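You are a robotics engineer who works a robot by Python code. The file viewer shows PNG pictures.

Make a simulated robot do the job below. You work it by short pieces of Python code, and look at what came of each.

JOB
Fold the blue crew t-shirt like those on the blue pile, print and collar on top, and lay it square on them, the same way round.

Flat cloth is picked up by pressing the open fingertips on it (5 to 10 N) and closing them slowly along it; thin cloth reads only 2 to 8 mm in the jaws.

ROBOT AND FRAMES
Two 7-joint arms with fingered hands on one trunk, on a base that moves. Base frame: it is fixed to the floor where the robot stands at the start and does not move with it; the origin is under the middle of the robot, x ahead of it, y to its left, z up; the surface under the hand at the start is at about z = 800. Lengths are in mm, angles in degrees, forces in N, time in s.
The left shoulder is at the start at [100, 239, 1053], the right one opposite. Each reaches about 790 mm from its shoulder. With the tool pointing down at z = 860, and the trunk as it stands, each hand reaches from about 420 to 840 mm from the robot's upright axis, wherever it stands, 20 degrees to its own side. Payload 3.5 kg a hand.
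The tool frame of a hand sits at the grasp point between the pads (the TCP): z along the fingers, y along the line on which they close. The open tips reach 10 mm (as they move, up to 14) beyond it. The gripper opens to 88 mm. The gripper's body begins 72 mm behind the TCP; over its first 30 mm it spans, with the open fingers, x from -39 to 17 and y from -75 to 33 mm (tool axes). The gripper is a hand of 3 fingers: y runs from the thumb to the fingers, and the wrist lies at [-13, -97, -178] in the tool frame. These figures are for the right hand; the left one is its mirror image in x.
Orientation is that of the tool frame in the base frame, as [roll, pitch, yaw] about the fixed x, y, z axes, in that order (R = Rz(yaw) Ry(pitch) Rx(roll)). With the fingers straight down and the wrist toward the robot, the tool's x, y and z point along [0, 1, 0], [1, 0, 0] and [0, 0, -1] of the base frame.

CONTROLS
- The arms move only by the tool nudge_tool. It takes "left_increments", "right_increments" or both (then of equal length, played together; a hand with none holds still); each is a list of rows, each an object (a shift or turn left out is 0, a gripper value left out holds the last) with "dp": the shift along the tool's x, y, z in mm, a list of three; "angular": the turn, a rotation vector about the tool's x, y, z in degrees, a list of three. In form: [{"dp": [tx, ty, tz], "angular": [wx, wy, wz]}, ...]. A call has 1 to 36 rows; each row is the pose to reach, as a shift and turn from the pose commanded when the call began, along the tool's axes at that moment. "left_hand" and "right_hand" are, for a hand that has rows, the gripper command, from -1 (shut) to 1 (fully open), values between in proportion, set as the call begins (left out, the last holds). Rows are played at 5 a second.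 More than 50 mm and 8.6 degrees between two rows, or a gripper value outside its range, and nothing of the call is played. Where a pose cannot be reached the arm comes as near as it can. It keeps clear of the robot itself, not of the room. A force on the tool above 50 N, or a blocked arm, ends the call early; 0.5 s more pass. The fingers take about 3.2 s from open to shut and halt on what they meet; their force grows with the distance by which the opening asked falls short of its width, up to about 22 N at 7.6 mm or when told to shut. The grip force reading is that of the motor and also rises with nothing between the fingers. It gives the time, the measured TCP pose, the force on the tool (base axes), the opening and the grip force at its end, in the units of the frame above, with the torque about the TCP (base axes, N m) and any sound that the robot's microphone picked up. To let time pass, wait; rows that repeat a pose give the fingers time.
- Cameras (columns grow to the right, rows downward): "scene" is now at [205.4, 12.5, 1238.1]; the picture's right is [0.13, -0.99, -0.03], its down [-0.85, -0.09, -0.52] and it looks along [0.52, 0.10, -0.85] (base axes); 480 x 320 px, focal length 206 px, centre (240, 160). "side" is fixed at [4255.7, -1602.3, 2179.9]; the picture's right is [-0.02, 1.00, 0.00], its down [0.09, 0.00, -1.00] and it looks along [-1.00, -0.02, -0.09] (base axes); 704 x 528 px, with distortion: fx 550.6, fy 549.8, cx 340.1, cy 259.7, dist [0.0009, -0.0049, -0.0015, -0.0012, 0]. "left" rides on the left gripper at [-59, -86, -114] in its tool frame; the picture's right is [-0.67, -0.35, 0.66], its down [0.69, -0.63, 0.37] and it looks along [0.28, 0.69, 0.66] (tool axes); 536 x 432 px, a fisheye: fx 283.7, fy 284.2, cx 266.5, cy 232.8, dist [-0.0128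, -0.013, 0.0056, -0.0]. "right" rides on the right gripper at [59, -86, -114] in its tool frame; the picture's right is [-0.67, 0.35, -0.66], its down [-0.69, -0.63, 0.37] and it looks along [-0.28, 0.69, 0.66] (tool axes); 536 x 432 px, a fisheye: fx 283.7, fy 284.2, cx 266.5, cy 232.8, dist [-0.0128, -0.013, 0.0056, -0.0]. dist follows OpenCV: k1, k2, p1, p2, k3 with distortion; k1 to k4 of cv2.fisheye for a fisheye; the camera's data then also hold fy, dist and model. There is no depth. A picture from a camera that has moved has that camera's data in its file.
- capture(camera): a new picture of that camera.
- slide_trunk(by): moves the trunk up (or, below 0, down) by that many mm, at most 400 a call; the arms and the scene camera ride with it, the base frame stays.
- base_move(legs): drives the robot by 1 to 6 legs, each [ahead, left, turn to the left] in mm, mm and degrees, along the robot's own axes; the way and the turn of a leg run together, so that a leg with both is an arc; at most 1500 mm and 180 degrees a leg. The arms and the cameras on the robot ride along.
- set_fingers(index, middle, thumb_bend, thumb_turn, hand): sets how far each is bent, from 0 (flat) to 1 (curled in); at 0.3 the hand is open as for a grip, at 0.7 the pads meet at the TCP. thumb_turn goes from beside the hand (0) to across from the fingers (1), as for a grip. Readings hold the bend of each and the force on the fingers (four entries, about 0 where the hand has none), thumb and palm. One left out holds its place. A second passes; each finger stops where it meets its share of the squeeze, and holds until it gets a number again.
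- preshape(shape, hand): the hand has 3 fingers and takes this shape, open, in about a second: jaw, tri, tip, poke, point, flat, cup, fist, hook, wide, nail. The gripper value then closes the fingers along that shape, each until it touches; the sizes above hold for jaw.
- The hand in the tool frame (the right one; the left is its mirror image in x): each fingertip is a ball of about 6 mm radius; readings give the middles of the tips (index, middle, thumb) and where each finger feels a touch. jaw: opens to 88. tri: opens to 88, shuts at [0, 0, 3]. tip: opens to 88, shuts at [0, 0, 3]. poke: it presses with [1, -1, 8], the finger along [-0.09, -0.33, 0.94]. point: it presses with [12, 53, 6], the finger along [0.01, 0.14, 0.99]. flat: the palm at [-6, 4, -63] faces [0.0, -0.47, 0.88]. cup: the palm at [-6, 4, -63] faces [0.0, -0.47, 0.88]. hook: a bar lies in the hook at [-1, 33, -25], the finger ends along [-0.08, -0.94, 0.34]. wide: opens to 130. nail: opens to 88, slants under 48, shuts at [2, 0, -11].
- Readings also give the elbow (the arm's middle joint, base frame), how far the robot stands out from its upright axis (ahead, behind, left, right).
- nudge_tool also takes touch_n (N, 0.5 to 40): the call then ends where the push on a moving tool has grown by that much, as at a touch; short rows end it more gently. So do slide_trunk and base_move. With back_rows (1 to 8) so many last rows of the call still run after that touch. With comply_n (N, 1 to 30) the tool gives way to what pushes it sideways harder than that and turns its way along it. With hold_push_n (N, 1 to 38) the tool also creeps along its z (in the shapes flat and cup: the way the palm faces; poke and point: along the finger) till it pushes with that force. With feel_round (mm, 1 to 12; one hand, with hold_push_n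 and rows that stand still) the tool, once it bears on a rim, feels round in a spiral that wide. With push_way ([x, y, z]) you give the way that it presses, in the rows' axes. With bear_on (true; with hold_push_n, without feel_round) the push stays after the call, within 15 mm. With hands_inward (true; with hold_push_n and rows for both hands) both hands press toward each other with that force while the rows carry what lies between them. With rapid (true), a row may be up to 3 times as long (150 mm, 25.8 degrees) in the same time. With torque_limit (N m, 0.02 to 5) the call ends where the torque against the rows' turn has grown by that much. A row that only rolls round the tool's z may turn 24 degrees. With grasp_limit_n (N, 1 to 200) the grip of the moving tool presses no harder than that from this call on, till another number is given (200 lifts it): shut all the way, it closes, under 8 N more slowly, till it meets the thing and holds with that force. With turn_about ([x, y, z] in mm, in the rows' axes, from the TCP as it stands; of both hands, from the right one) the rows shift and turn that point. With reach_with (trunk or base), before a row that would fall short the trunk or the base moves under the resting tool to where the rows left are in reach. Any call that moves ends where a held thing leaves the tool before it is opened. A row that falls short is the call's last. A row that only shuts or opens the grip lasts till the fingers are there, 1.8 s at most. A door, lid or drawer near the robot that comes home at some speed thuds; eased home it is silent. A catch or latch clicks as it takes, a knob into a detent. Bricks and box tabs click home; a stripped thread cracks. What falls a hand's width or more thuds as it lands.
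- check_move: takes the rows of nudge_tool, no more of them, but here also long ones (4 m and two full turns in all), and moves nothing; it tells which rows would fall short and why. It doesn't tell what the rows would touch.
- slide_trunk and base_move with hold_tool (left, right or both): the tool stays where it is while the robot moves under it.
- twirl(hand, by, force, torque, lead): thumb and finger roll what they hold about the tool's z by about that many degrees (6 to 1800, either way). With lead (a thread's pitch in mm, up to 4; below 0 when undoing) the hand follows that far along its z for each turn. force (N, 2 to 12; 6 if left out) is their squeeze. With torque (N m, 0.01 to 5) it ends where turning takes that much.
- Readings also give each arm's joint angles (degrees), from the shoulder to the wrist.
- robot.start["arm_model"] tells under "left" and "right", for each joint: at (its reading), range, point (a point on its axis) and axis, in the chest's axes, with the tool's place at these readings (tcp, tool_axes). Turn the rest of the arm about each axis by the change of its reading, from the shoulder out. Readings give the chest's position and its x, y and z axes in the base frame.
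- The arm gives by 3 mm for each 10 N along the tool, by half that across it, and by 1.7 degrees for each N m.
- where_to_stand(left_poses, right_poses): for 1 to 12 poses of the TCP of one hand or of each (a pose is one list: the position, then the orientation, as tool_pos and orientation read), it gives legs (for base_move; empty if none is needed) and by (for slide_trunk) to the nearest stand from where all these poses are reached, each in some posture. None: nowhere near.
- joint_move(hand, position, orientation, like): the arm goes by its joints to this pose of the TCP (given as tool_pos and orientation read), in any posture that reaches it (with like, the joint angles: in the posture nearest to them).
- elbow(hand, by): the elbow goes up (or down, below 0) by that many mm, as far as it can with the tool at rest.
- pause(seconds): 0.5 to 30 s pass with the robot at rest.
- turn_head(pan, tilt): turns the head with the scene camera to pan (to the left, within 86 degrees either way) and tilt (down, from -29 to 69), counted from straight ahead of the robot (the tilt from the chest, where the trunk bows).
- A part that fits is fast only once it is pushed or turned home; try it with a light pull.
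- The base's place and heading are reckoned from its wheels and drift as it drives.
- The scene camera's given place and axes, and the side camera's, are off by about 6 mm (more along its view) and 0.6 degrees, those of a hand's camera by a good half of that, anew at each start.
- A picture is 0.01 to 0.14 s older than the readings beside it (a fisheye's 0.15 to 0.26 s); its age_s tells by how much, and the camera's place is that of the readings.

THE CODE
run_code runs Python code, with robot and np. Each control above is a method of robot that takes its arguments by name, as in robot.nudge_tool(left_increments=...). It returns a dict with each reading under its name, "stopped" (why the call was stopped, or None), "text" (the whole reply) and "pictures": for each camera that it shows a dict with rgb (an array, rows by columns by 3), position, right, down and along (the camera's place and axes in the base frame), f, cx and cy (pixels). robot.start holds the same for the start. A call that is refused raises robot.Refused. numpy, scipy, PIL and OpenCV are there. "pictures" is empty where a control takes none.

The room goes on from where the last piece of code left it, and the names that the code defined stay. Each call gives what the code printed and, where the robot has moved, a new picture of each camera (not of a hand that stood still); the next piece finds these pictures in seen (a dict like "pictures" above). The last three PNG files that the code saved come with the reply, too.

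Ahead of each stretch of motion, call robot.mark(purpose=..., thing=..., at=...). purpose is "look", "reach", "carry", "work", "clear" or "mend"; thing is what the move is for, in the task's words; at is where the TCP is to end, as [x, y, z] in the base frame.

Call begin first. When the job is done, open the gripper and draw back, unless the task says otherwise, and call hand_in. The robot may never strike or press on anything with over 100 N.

Request:
begin()

```text
The code runs in /workdir/runs/start0.
clock: 0.0
left_tool_pos: [432.9, 319.3, 1037.2]
left_orientation: [-180.0, -0.1, 90.1]
left_ft_force: [0.0, 0.0, 0.0]
left_moment: [0.0, 0.0, 0.0]
left_gripper_width: 87.8
left_grasp_force: 0.0
left_shape: jaw
left_bend: [0.3, 0.3, 0.3, 0.97]
left_finger forces: [0.0, 0.0, 0.0, 0.1, 0.0, 0.0]
left_fingertips: [[-5.0, 49.6, 1.8], [8.6, 49.8, 3.4], [-0.3, -49.6, 0.9]]
left_joint angles: [46.9, 128.9, -14.5, 130.5, 121.6, -63.8, 63.2]
left_elbow: [88.0, 481.0, 1234.0]
right_tool_pos: [454.9, -102.6, 1043.6]
right_orientation: [179.9, 0.2, 90.3]
right_ft_force: [0.0, 0.0, 0.0]
right_moment: [0.0, 0.0, 0.0]
right_gripper_width: 87.8
right_grasp_force: 0.0
right_shape: jaw
right_bend: [0.3, 0.3, 0.3, 0.97]
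right_finger forces: [0.0, 0.1, 0.1, 0.0, 0.0, 0.0]
right_fingertips: [[5.6, 48.9, 1.9], [-8.8, 49.5, 3.1], [0.3, -50.0, 0.3]]
right_joint angles: [121.9, 67.6, -70.7, 128.1, -131.5, 109.5, -127.1]
right_elbow: [323.0, -401.0, 1204.0]
trunk travel left (down, up): [-144.0, 311.0]
robot x, y, heading: [-2.6, 3.3, 0.3]
stands out: [520.0, 240.0, 560.0, 460.0]
chest position: [49.3, 0.7, 1060.0]
chest axes: [[0.9671, -0.0002, -0.2544], [0.0, 1.0, -0.0007], [0.2544, 0.0006, 0.9671]]
head pan, tilt: [7.8, 43.8]
at 0 s; pictures: scene, right, left, side
```

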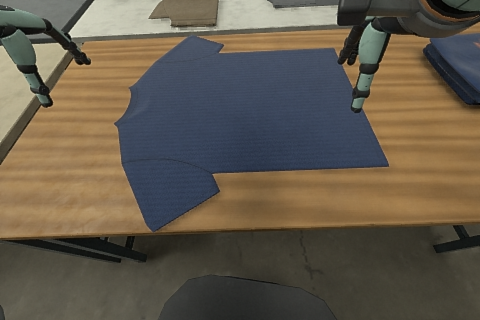

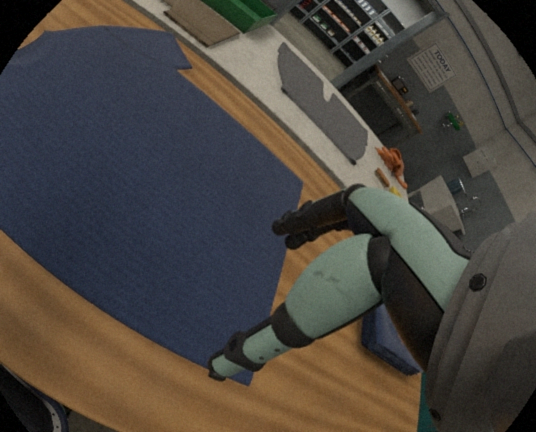

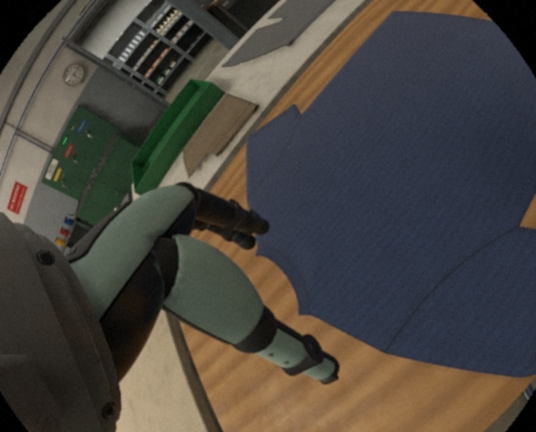

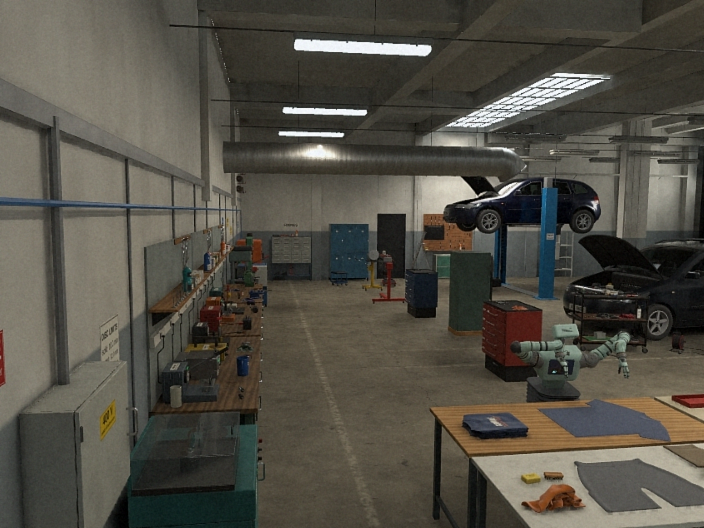

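```python
import cv2, os
from PIL import Image
print(os.getcwd())
P=robot.start['pictures']
for k,v in P.items():
    print(k,{a:(b if a!='rgb' else b.shape) for a,b in v.items()})
def save(name,rgb,s=1,box=None):
    im=Image.fromarray(rgb)
    if box: im=im.crop(box)
    im=im.resize((int(im.width*s),int(im.height*s)),Image.LANCZOS)
    im.save(name)
save('a.png',P['scene']['rgb'],3)
save('b.png',P['side']['rgb'],5,(420,370,704,528))
print(robot.start.keys())
print(robot.start['arm_model'])
```

```text
/workdir/runs/start0
scene {'position': array([ 205.4,   12.5, 1238.1]), 'right': array([ 0.1314, -0.9908, -0.0339]), 'down': array([-0.8468, -0.0944, -0.5235]), 'along': array([ 0.5155,  0.0975, -0.8514]), 'f': 206.0, 'cx': 240.0, 'cy': 160.0, 'age_s': 0.101, 'rgb': (320, 480, 3)}
right {'position': array([ 369.2,  -43.6, 1157.2]), 'right': array([ 0.3506, -0.667 ,  0.6574]), 'down': array([-0.6252, -0.6894, -0.3661]), 'along': array([ 0.6973, -0.2826, -0.6588]), 'f': 283.7, 'cx': 266.5, 'cy': 232.8, 'fy': 284.2, 'dist': array([-0.0128, -0.013 ,  0.0056, -0.    ]), 'model': 'fisheye', 'age_s': 0.229, 'rgb': (432, 536, 3)}
left {'position': array([ 347.5,  260.8, 1150.6]), 'right': array([-0.348 , -0.6684, -0.6574]), 'down': array([-0.6299,  0.6861, -0.3641]), 'along': array([ 0.6944,  0.2873, -0.6598]), 'f': 283.7, 'cx': 266.5, 'cy': 232.8, 'fy': 284.2, 'dist': array([-0.0128, -0.013 ,  0.0056, -0.    ]), 'model': 'fisheye', 'age_s': 0.251, 'rgb': (432, 536, 3)}
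side {'position': array([ 4255.7, -1602.3,  2179.9]), 'right': array([-0.018 ,  0.9998,  0.    ]), 'down': array([ 0.0935,  0.0017, -0.9956]), 'along': array([-0.9955, -0.0179, -0.0936]), 'f': 550.6, 'cx': 340.1, 'cy': 259.7, 'fy': 549.8, 'dist': array([ 0.0009, -0.0049, -0.0015, -0.0012,  0.    ]), 'model': 'radial', 'age_s': 0.1, 'rgb': (528, 704, 3)}
dict_keys(['stopped', 'text', 'clock', 'left_tool_pos', 'left_orientation', 'left_ft_force', 'left_moment', 'left_gripper_width', 'left_grasp_force', 'left_shape', 'left_bend', 'left_finger forces', 'left_fingertips', 'left_joint angles', 'left_elbow', 'right_tool_pos', 'right_orientation', 'right_ft_force', 'right_moment', 'right_gripper_width', 'right_grasp_force', 'right_shape', 'right_bend', 'right_finger forces', 'right_fingertips', 'right_joint angles', 'right_elbow', 'trunk travel left (down, up)', 'robot x, y, heading', 'stands out', 'chest position', 'chest axes', 'head pan, tilt', 'pictures', 'arm_model'])
{'left': {'at': [46.86, 128.94, -14.49, 130.46, 121.59, -63.77, 63.2], 'range': [[-66.0, 170.0], [-23.0, 147.0], [-147.0, 147.0], [2.0, 144.0], [-164.0, 164.0], [-164.0, 164.0], [-172.0, 172.0]], 'point': [[36.3, 172.3, 0.7], [50.9, 237.9, 6.8], [26.3, 311.2, 53.4], [-7.1, 480.3, 178.2], [76.4, 443.4, 207.7], [233.4, 330.1, 224.4], [276.7, 330.3, 190.5]], 'axis': [[0.0011, -0.9552, -0.2961], [0.6816, -0.216, 0.6991], [0.2722, -0.8121, -0.5162], [0.4871, 0.5789, -0.6539], [-0.808, 0.5829, -0.0858], [-0.8696, -0.3916, -0.3008], [-0.7872, -0.0027, 0.6167]], 'slides': [False, False, False, False, False, False, False], 'tcp': [372.9, 318.0, 77.5], 'tool_axes': [[-0.002, 1.0, 0.0018], [0.9663, 0.0015, 0.2576], [0.2576, 0.0023, -0.9663]]}, 'right': {'at': [121.85, 67.63, -70.71, 128.09, -131.52, 109.45, -127.15], 'range':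 [[-66.0, 170.0], [-23.0, 147.0], [-147.0, 147.0], [2.0, 144.0], [-164.0, 164.0], [-164.0, 164.0], [-172.0, 172.0]], 'point': [[36.4, -173.7, 0.4], [53.2, -232.1, 29.5], [102.0, -289.7, 79.2], [228.4, -401.8, 208.5], [249.9, -311.1, 231.2], [252.9, -116.8, 235.5], [296.3, -116.7, 201.6]], 'axis': [[-0.0008, -0.9555, 0.2949], [0.5304, -0.2504, -0.8099], [0.5393, -0.6375, 0.5502], [-0.7167, -0.0044, 0.6974], [0.0153, 0.9996, 0.022], [-0.033, 0.5197, -0.8537], [0.7884, 0.0019, -0.6151]], 'slides': [False, False, False, False, False, False, False], 'tcp': [392.6, -103.9, 88.8], 'tool_axes': [[-0.0053, 1.0, -0.0036], [0.9657, 0.006, 0.2595], [0.2595, -0.0021, -0.9658]]}}
at 0 s; pictures: a.png, b.png
```

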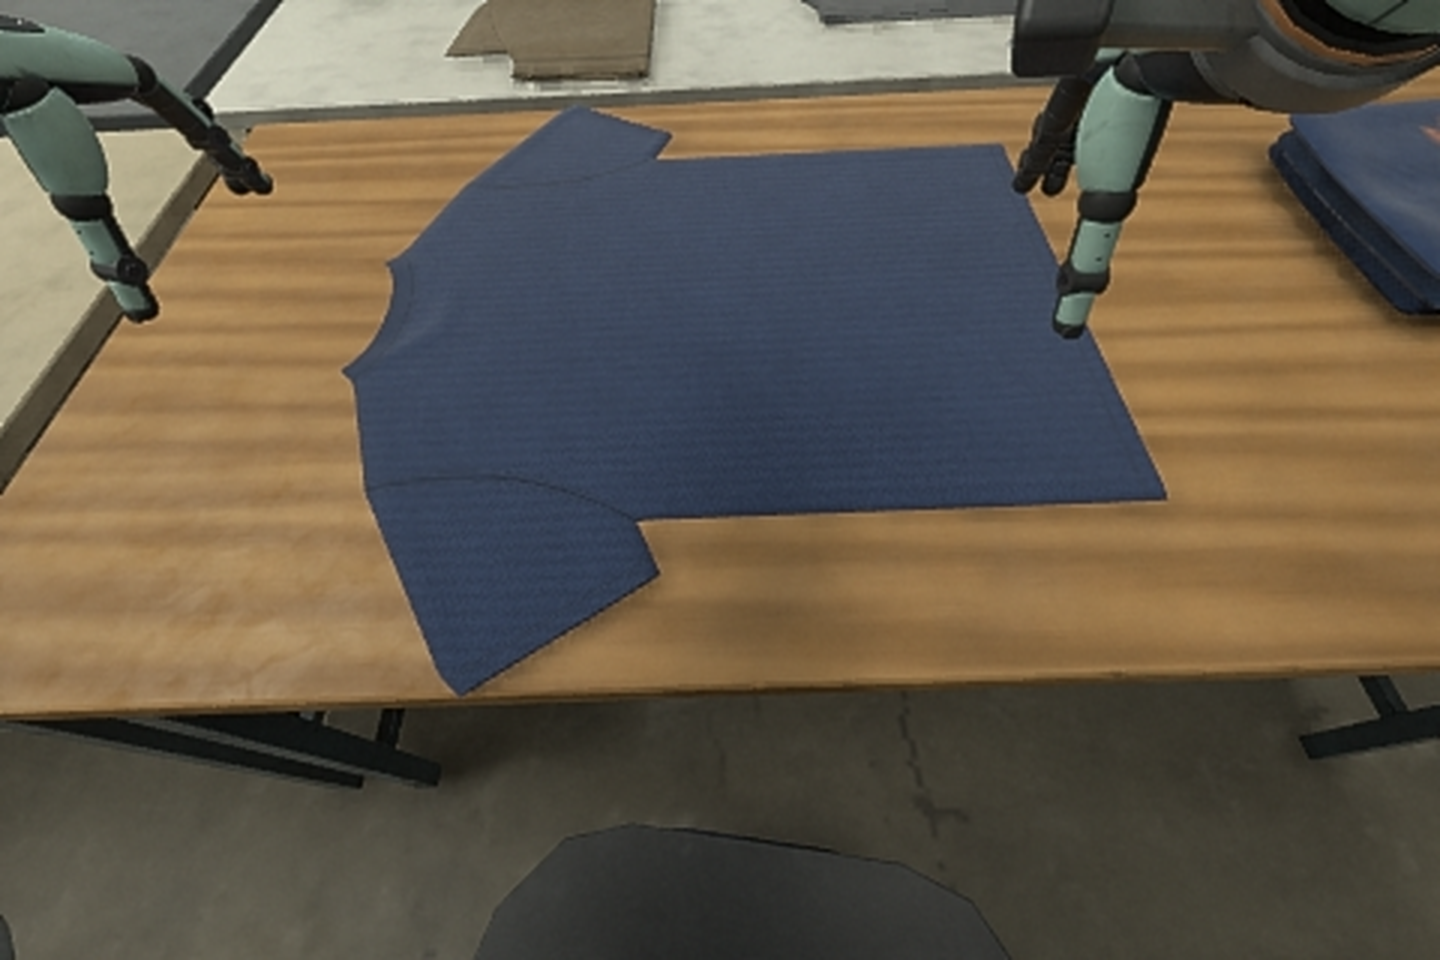

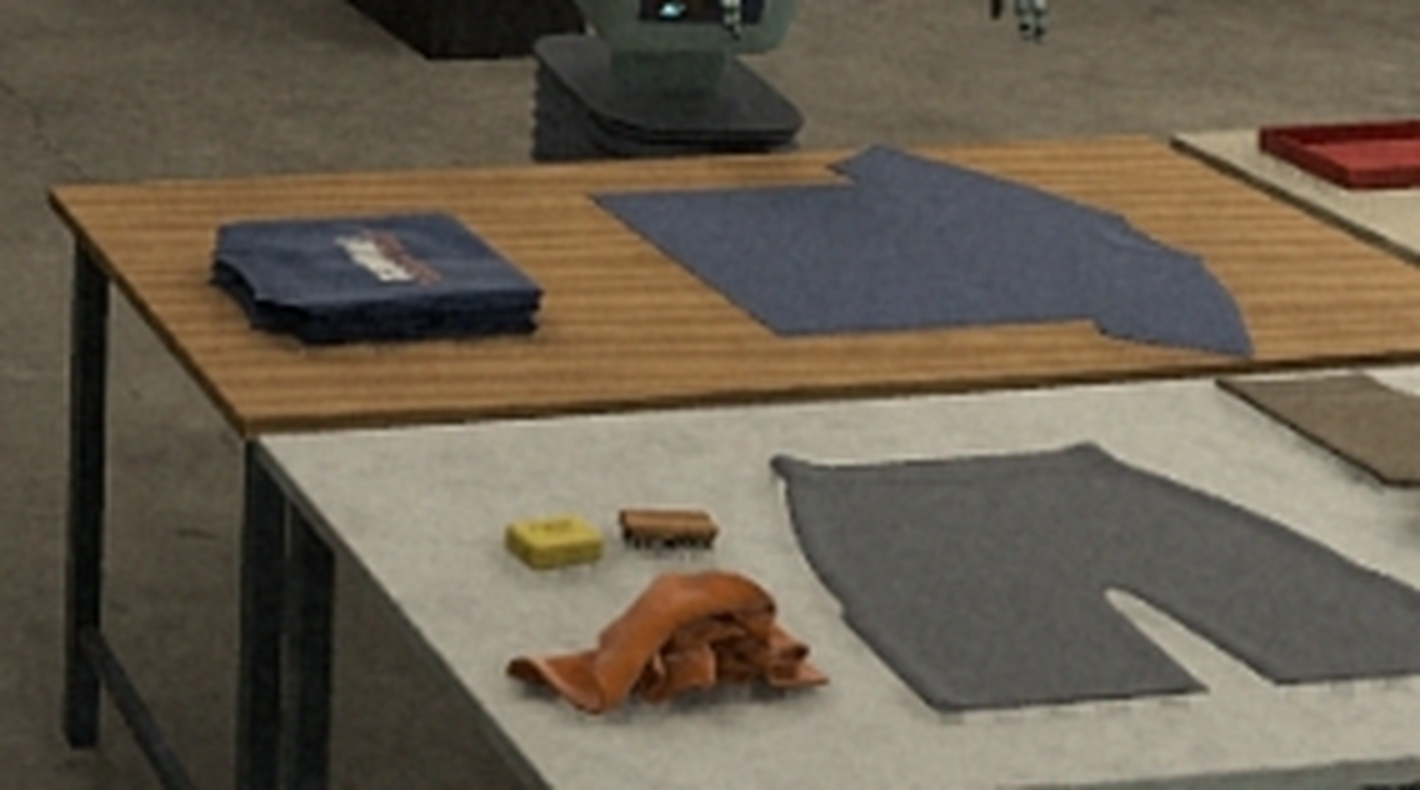

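```python
def ray(c,u,v):
    u=float(u);v=float(v)
    fy=c.get('fy',c['f'])
    x=(u-c['cx'])/c['f']; y=(v-c['cy'])/fy
    if c.get('model')=='fisheye':
        K=np.array([[c['f'],0,c['cx']],[0,fy,c['cy']],[0,0,1]])
        rd=np.hypot(x,y); th=rd; k=c['dist']
        for _ in range(20):
            th=rd/(1+k[0]*th**2+k[1]*th**4+k[2]*th**6+k[3]*th**8)
        s=np.sin(th)/max(rd,1e-9)
        d=x*s*c['right']+y*s*c['down']+np.cos(th)*c['along']
    else:
        if c.get('model')=='radial':
            K=np.array([[c['f'],0,c['cx']],[0,fy,c['cy']],[0,0,1]])
            x,y=cv2.undistortPoints(np.array([[[u,v]]]),K,c['dist'])[0,0]
        d=x*c['right']+y*c['down']+c['along']
    return d/np.linalg.norm(d)
def hit(c,u,v,z=800):
    d=ray(c,u,v); p=np.array(c['position']); return p+d*(z-p[2])/d[2]
def proj(c,X):
    X=np.asarray(X,float); D=X-c['position']
    x=D@c['right'];y=D@c['down'];z=D@c['along']
    fy=c.get('fy',c['f'])
    if c.get('model')=='fisheye':
        r=np.hypot(x,y); th=np.arctan2(r,z);k=c['dist']
        rd=th*(1+k[0]*th**2+k[1]*th**4+k[2]*th**6+k[3]*th**8)
        return np.stack([c['cx']+c['f']*rd*x/np.maximum(r,1e-9),c['cy']+fy*rd*y/np.maximum(r,1e-9)],-1)
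    z=np.where(z>1,z,np.nan)
    a=x/z;b=y/z
    if c.get('model')=='radial':
        k1,k2,p1,p2,k3=c['dist'];r2=a*a+b*b;f=1+k1*r2+k2*r2**2+k3*r2**3
        a,b=a*f+2*p1*a*b+p2*(r2+2*a*a),b*f+p1*(r2+2*b*b)+2*p2*a*b
    return np.stack([c['cx']+c['f']*a,c['cy']+fy*b],-1)
def top(c,name,z=800,xr=(250,1100),yr=(-850,650),s=1.0,grid=100,gain=1.0,marks=()):
    xs=np.arange(xr[1],xr[0],-1/s); ys=np.arange(yr[1],yr[0],-1/s)
    Y,X=np.meshgrid(ys,xs)
    uv=proj(c,np.stack([X,Y,np.full_like(X,z)],-1)).astype(np.float32)
    uv=np.nan_to_num(uv,nan=-10)
    im=cv2.remap(c['rgb'],uv[...,0],uv[...,1],cv2.INTER_CUBIC)
    im=np.clip(im.astype(float)*gain,0,255).astype(np.uint8)
    raw=im.copy()
    if grid:
        ov=im.copy()
        for x in range(int(np.ceil(xr[0]/grid))*grid,int(xr[1])+1,grid):
            r=int((xr[1]-x)*s); cv2.line(ov,(0,r),(im.shape[1],r),(255,255,255),1)
        for y in range(int(np.ceil(yr[0]/grid))*grid,int(yr[1])+1,grid):
            q=int((yr[1]-y)*s); cv2.line(ov,(q,0),(q,im.shape[0]),(255,255,255),1)
        im=cv2.addWeighted(ov,0.3,im,0.7,0)
        for x in range(int(np.ceil(xr[0]/grid))*grid,int(xr[1])+1,grid):
            r=int((xr[1]-x)*s); cv2.putText(im,str(x),(2,r-2),0,0.45,(255,255,0),1)
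        for y in range(int(np.ceil(yr[0]/grid))*grid,int(yr[1])+1,grid):
            q=int((yr[1]-y)*s); cv2.putText(im,str(y),(q+2,14),0,0.45,(255,255,0),1)
    for m in marks:
        cv2.circle(im,(int((yr[1]-m[1])*s),int((xr[1]-m[0])*s)),4,(255,0,0),1)
    if name: Image.fromarray(im).save(name)
    return raw
S0=P['scene']
top(S0,'t0.png')
robot.mark(purpose='look',thing='the blue pile',at=[454.9,-102.6,1043.6])
r=robot.turn_head(pan=-48,tilt=32)
print(r['text'])
S1=robot.capture(camera='scene')['pictures']['scene']
save('a.png',S1['rgb'],3)
top(S1,'t1.png',z=800)
```

```text
clock: 1.6
left_tool_pos: [433.2, 319.4, 1037.0]
left_orientation: [-179.9, 0.0, 90.1]
left_ft_force: [-0.2, 0.0, -0.3]
left_moment: [-0.07, -0.05, 0.02]
left_gripper_width: 87.8
left_grasp_force: 0.0
left_shape: jaw
left_bend: [0.3, 0.3, 0.3, 0.97]
left_finger forces: [0.1, 0.0, 0.1, 0.0, 0.0, 0.0]
left_fingertips: [[-5.0, 49.6, 1.8], [8.6, 49.8, 3.4], [-0.3, -49.6, 0.9]]
left_joint angles: [46.7, 128.9, -14.4, 130.4, 121.6, -63.8, 63.2]
left_elbow: [88.0, 481.0, 1234.0]
right_tool_pos: [455.1, -102.9, 1043.7]
right_orientation: [179.9, 0.2, 90.4]
right_ft_force: [0.4, -0.3, 0.2]
right_moment: [0.04, 0.08, 0.01]
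right_gripper_width: 87.8
right_grasp_force: 0.1
right_shape: jaw
right_bend: [0.3, 0.3, 0.3, 0.97]
right_finger forces: [0.0, 0.1, 0.0, 0.0, 0.0, 0.1]
right_fingertips: [[5.6, 48.9, 1.9], [-8.8, 49.5, 3.1], [0.3, -50.0, 0.3]]
right_joint angles: [121.9, 67.7, -70.7, 128.0, -131.5, 109.4, -127.3]
right_elbow: [323.0, -401.0, 1204.0]
trunk travel left (down, up): [-144.0, 311.0]
robot x, y, heading: [-2.6, 3.3, 0.3]
stands out: [520.0, 240.0, 560.0, 460.0]
chest position: [49.3, 0.6, 1060.0]
chest axes: [[0.9671, -0.0002, -0.2544], [0.0, 1.0, -0.0006], [0.2544, 0.0006, 0.9671]]
head pan, tilt: [-48.1, 32.0]
at 2 s; pictures: scene, side, t0.png, a.png, t1.png
```

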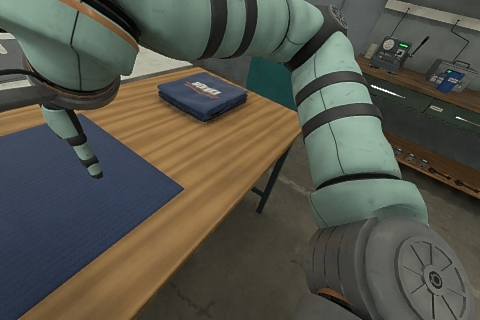

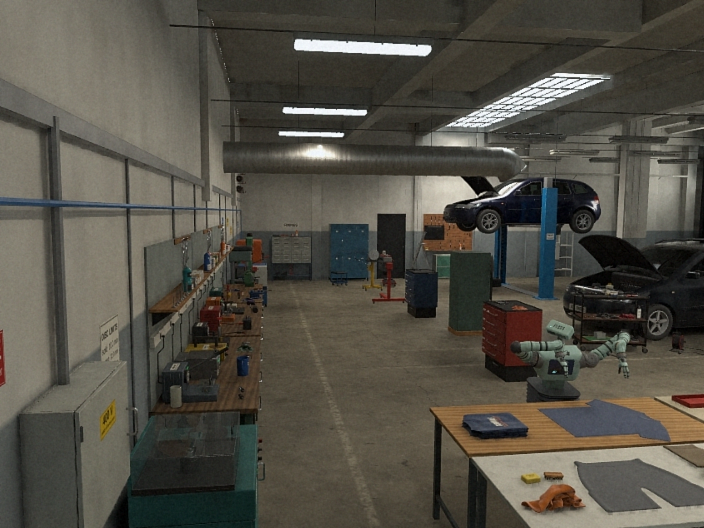

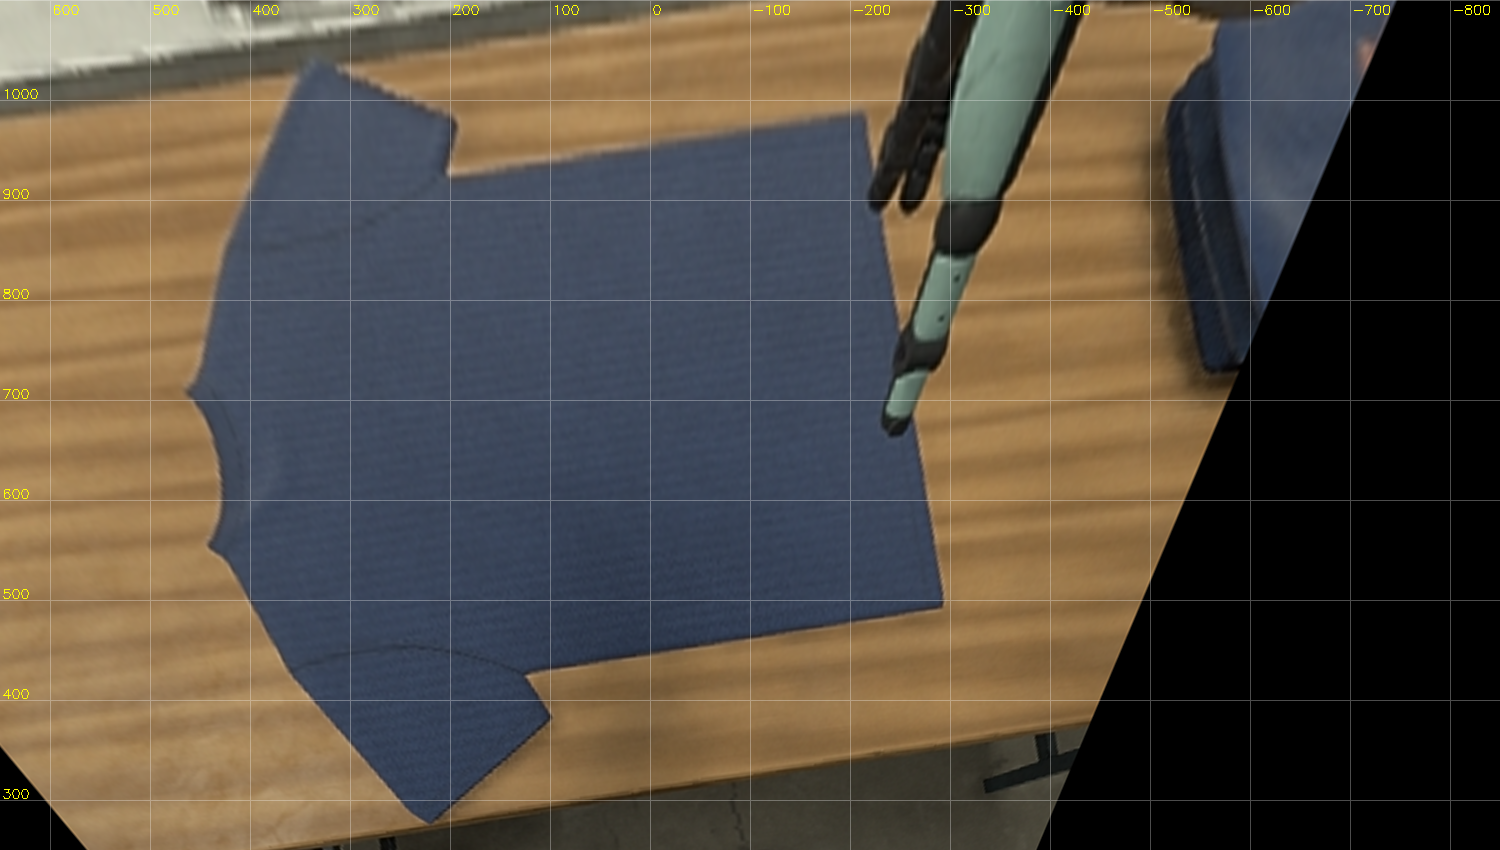

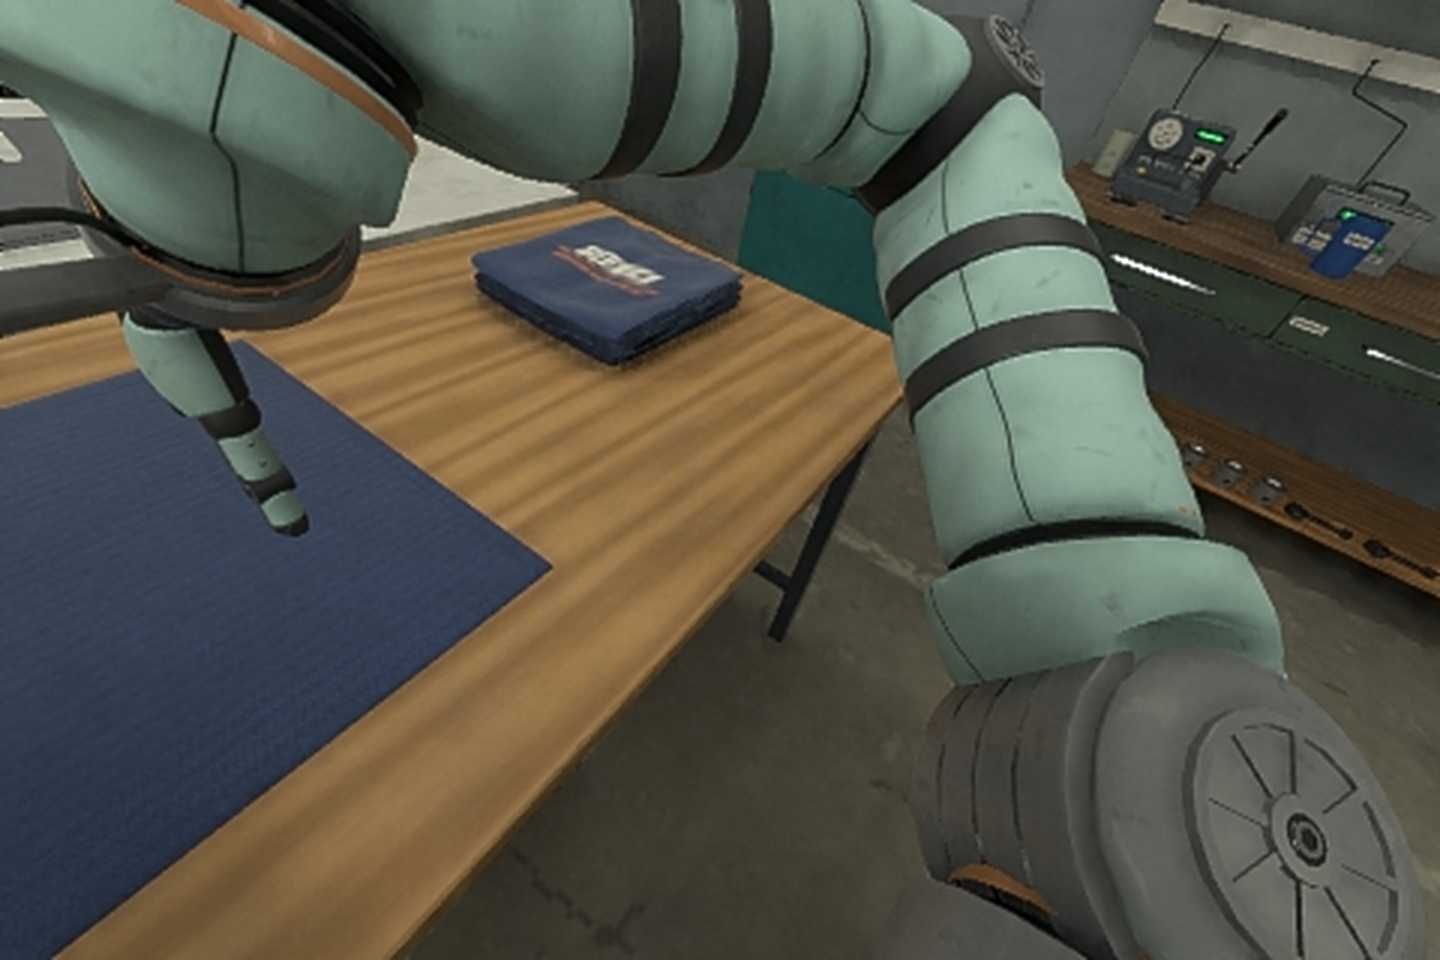

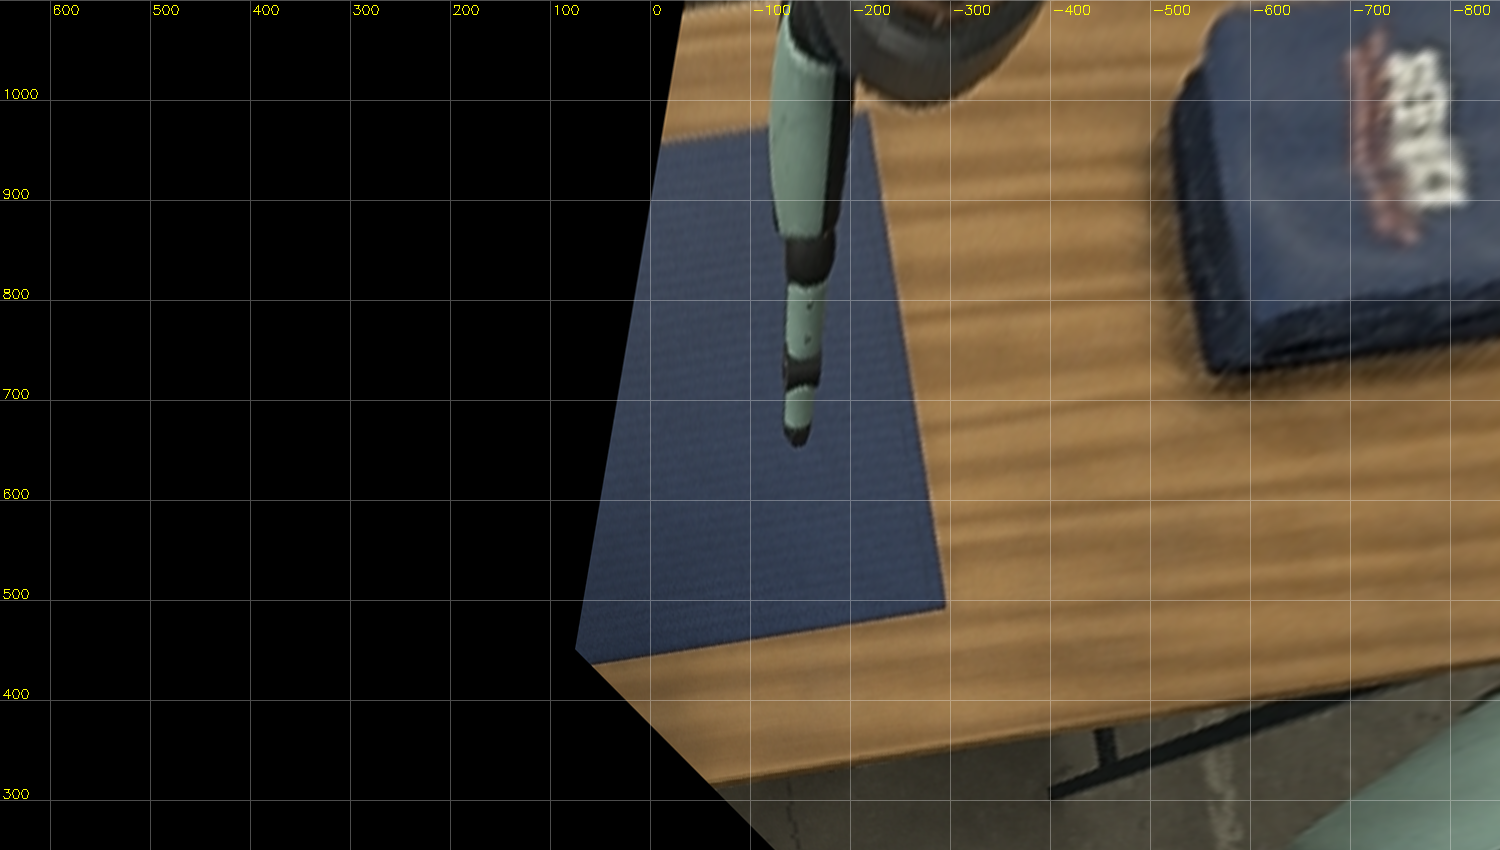

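```python
save('a.png',S1['rgb'],12,(145,60,260,130))
sd=P['side']
save('b.png',sd['rgb'],16,(455,402,535,447))
save('c.png',P['right']['rgb'],8,(340,280,440,400))
```

```text
at 2 s; pictures: a.png, b.png, c.png
```

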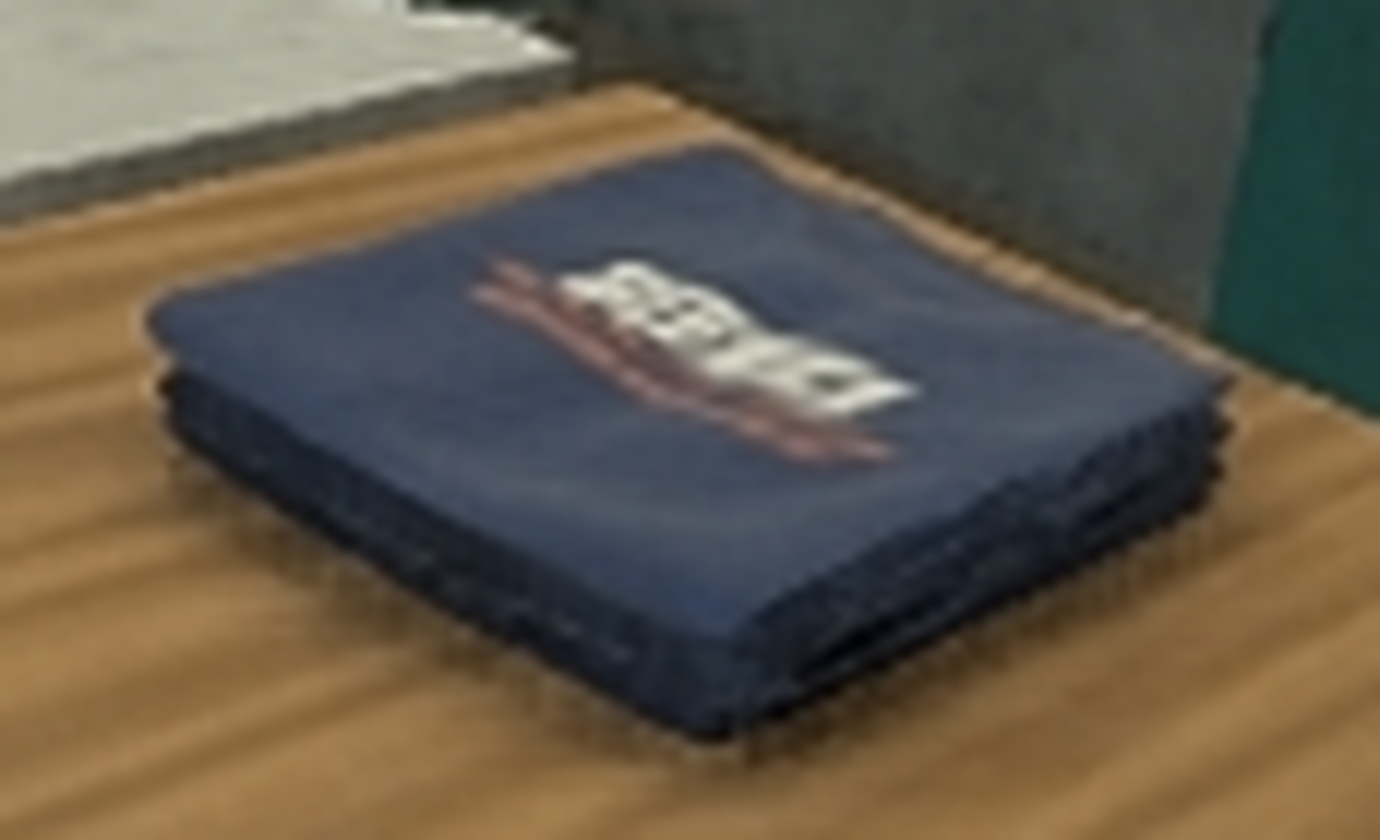

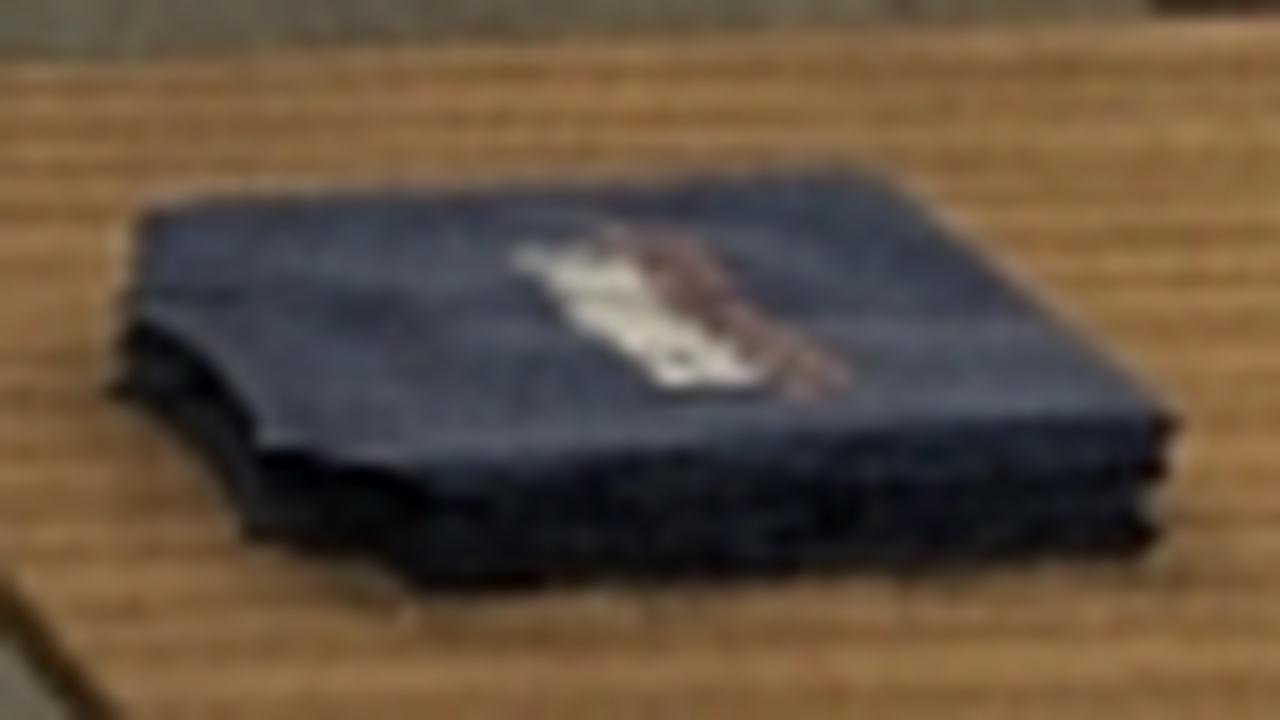

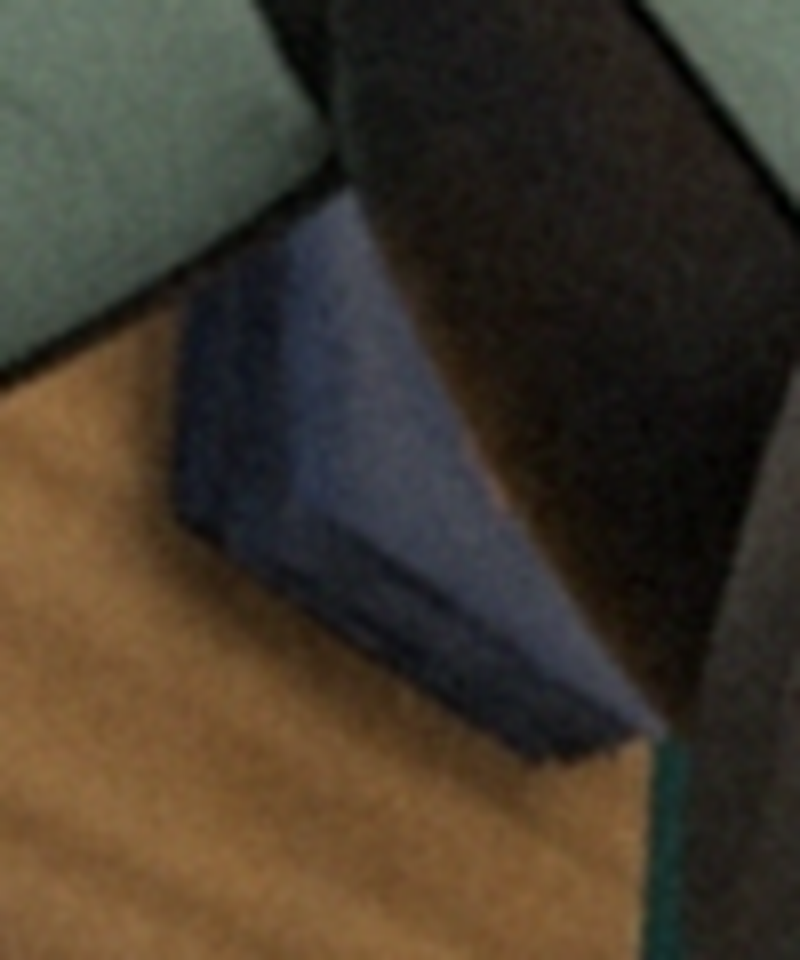

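```python
def tri(obs):
    A=np.zeros((3,3));b=np.zeros(3)
    for c,u,v in obs:
        d=ray(c,u,v);M=np.eye(3)-np.outer(d,d);A+=M;b+=M@c['position']
    X=np.linalg.solve(A,b)
    return X.round(1),[np.round(proj(c,X)-[u,v],1).tolist() for c,u,v in obs]
Lc,Rc=P['left'],P['right']
print('hem near',tri([(S0,1167/3-.5,498/3-.5),(Rc,250,386),(S1,552/3-.5,567/3-.5)]))
print('hem far',tri([(S0,1003/3-.5,145/3-.5),(Rc,303,181),(Lc,393,11)]))
print('pit near',tri([(S0,638/3-.5,520/3-.5),(Lc,519,227)]))
print('collar near',tri([(S0,343/3-.5,372/3-.5),(Lc,301,315)]))
print('sleeve far low',tri([(S0,672/3-.5,133/3-.5),(Lc,296,105),(Rc,192,68)]))
f=lambda u,v:(145+u/12-.5,60+v/12-.5)
g=lambda u,v:(455+u/16-.5,402+v/16-.5)
for n,uv in dict(b_near_fold=(715,742),b_far_fold=(168,425),b_near_collar=(1215,490)).items():
    print(n,hit(S1,*f(*uv),800).round())
for z in (845,855,865):
  print(z,[ (n,hit(S1,*f(*uv),z).round()[:2]) for n,uv in dict(near_fold=(715,640),far_fold=(148,315),far_col=(730,145),near_col=(1235,378)).items()])
print('side',[hit(sd,*g(*uv),800).round() for uv in [(1150,548),(420,590),(245,540),(110,392)]])
print('side top',[hit(sd,*g(*uv),855).round() for uv in [(1170,410),(410,470),(260,440),(130,310),(140,210),(860,165)]])
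print('side shirt hem',hit(sd,420+778/5-.5,370+334/5-.5).round(),hit(sd,420+590/5-.5,370+195/5-.5).round())
top(S1,'t1.png',z=855,xr=(600,1150),yr=(-1050,-400),s=2,grid=50,gain=1.5)
top(sd,'t2.png',z=855,xr=(600,1150),yr=(-1050,-400),s=2,grid=50,gain=1.5)
```

```text
hem near (array([ 479.2, -281.4,  821.1]), [[1.9, 0.8], [-0.0, -1.1], [-0.9, 0.5]])
hem far (array([ 954.6, -207.8,  811.7]), [[-0.1, 1.6], [-0.7, 0.1], [-1.7, -1.7]])
pit near (array([414.9, 124.1, 811.3]), [[-1.5, 2.3], [-1.6, -5.2]])
collar near (array([526.9, 414.7, 827.2]), [[-1.0, 1.2], [-0.5, -2.8]])
sleeve far low (array([954.7, 185.1, 806.3]), [[1.0, 2.6], [-2.1, -1.5], [-0.2, -1.4]])
b_near_fold [ 727. -562.  800.]
b_far_fold [ 996. -523.  800.]
b_near_collar [ 772. -873.  800.]
845 [('near_fold', array([ 721., -553.])), ('far_fold', array([ 992., -517.])), ('far_col', array([1050., -836.])), ('near_col', array([ 780., -881.]))]
855 [('near_fold', array([ 708., -542.])), ('far_fold', array([ 973., -506.])), ('far_col', array([1029., -817.])), ('near_col', array([ 766., -862.]))]
865 [('near_fold', array([ 695., -530.])), ('far_fold', array([ 954., -496.])), ('far_col', array([1009., -799.])), ('near_col', array([ 752., -842.]))]
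side [array([1012., -528.,  800.]), array([1054., -814.,  800.]), array([1009., -870.,  800.]), array([ 866., -893.,  800.])]
side top [array([1013., -523.,  855.]), array([1074., -824.,  855.]), array([1047., -874.,  855.]), array([ 920., -897.,  855.]), array([ 815., -872.,  855.]), array([ 762., -568.,  855.])]
side shirt hem [1016. -235.  800.] [ 552. -306.  800.]
at 2 s; pictures: t1.png, t2.png
```

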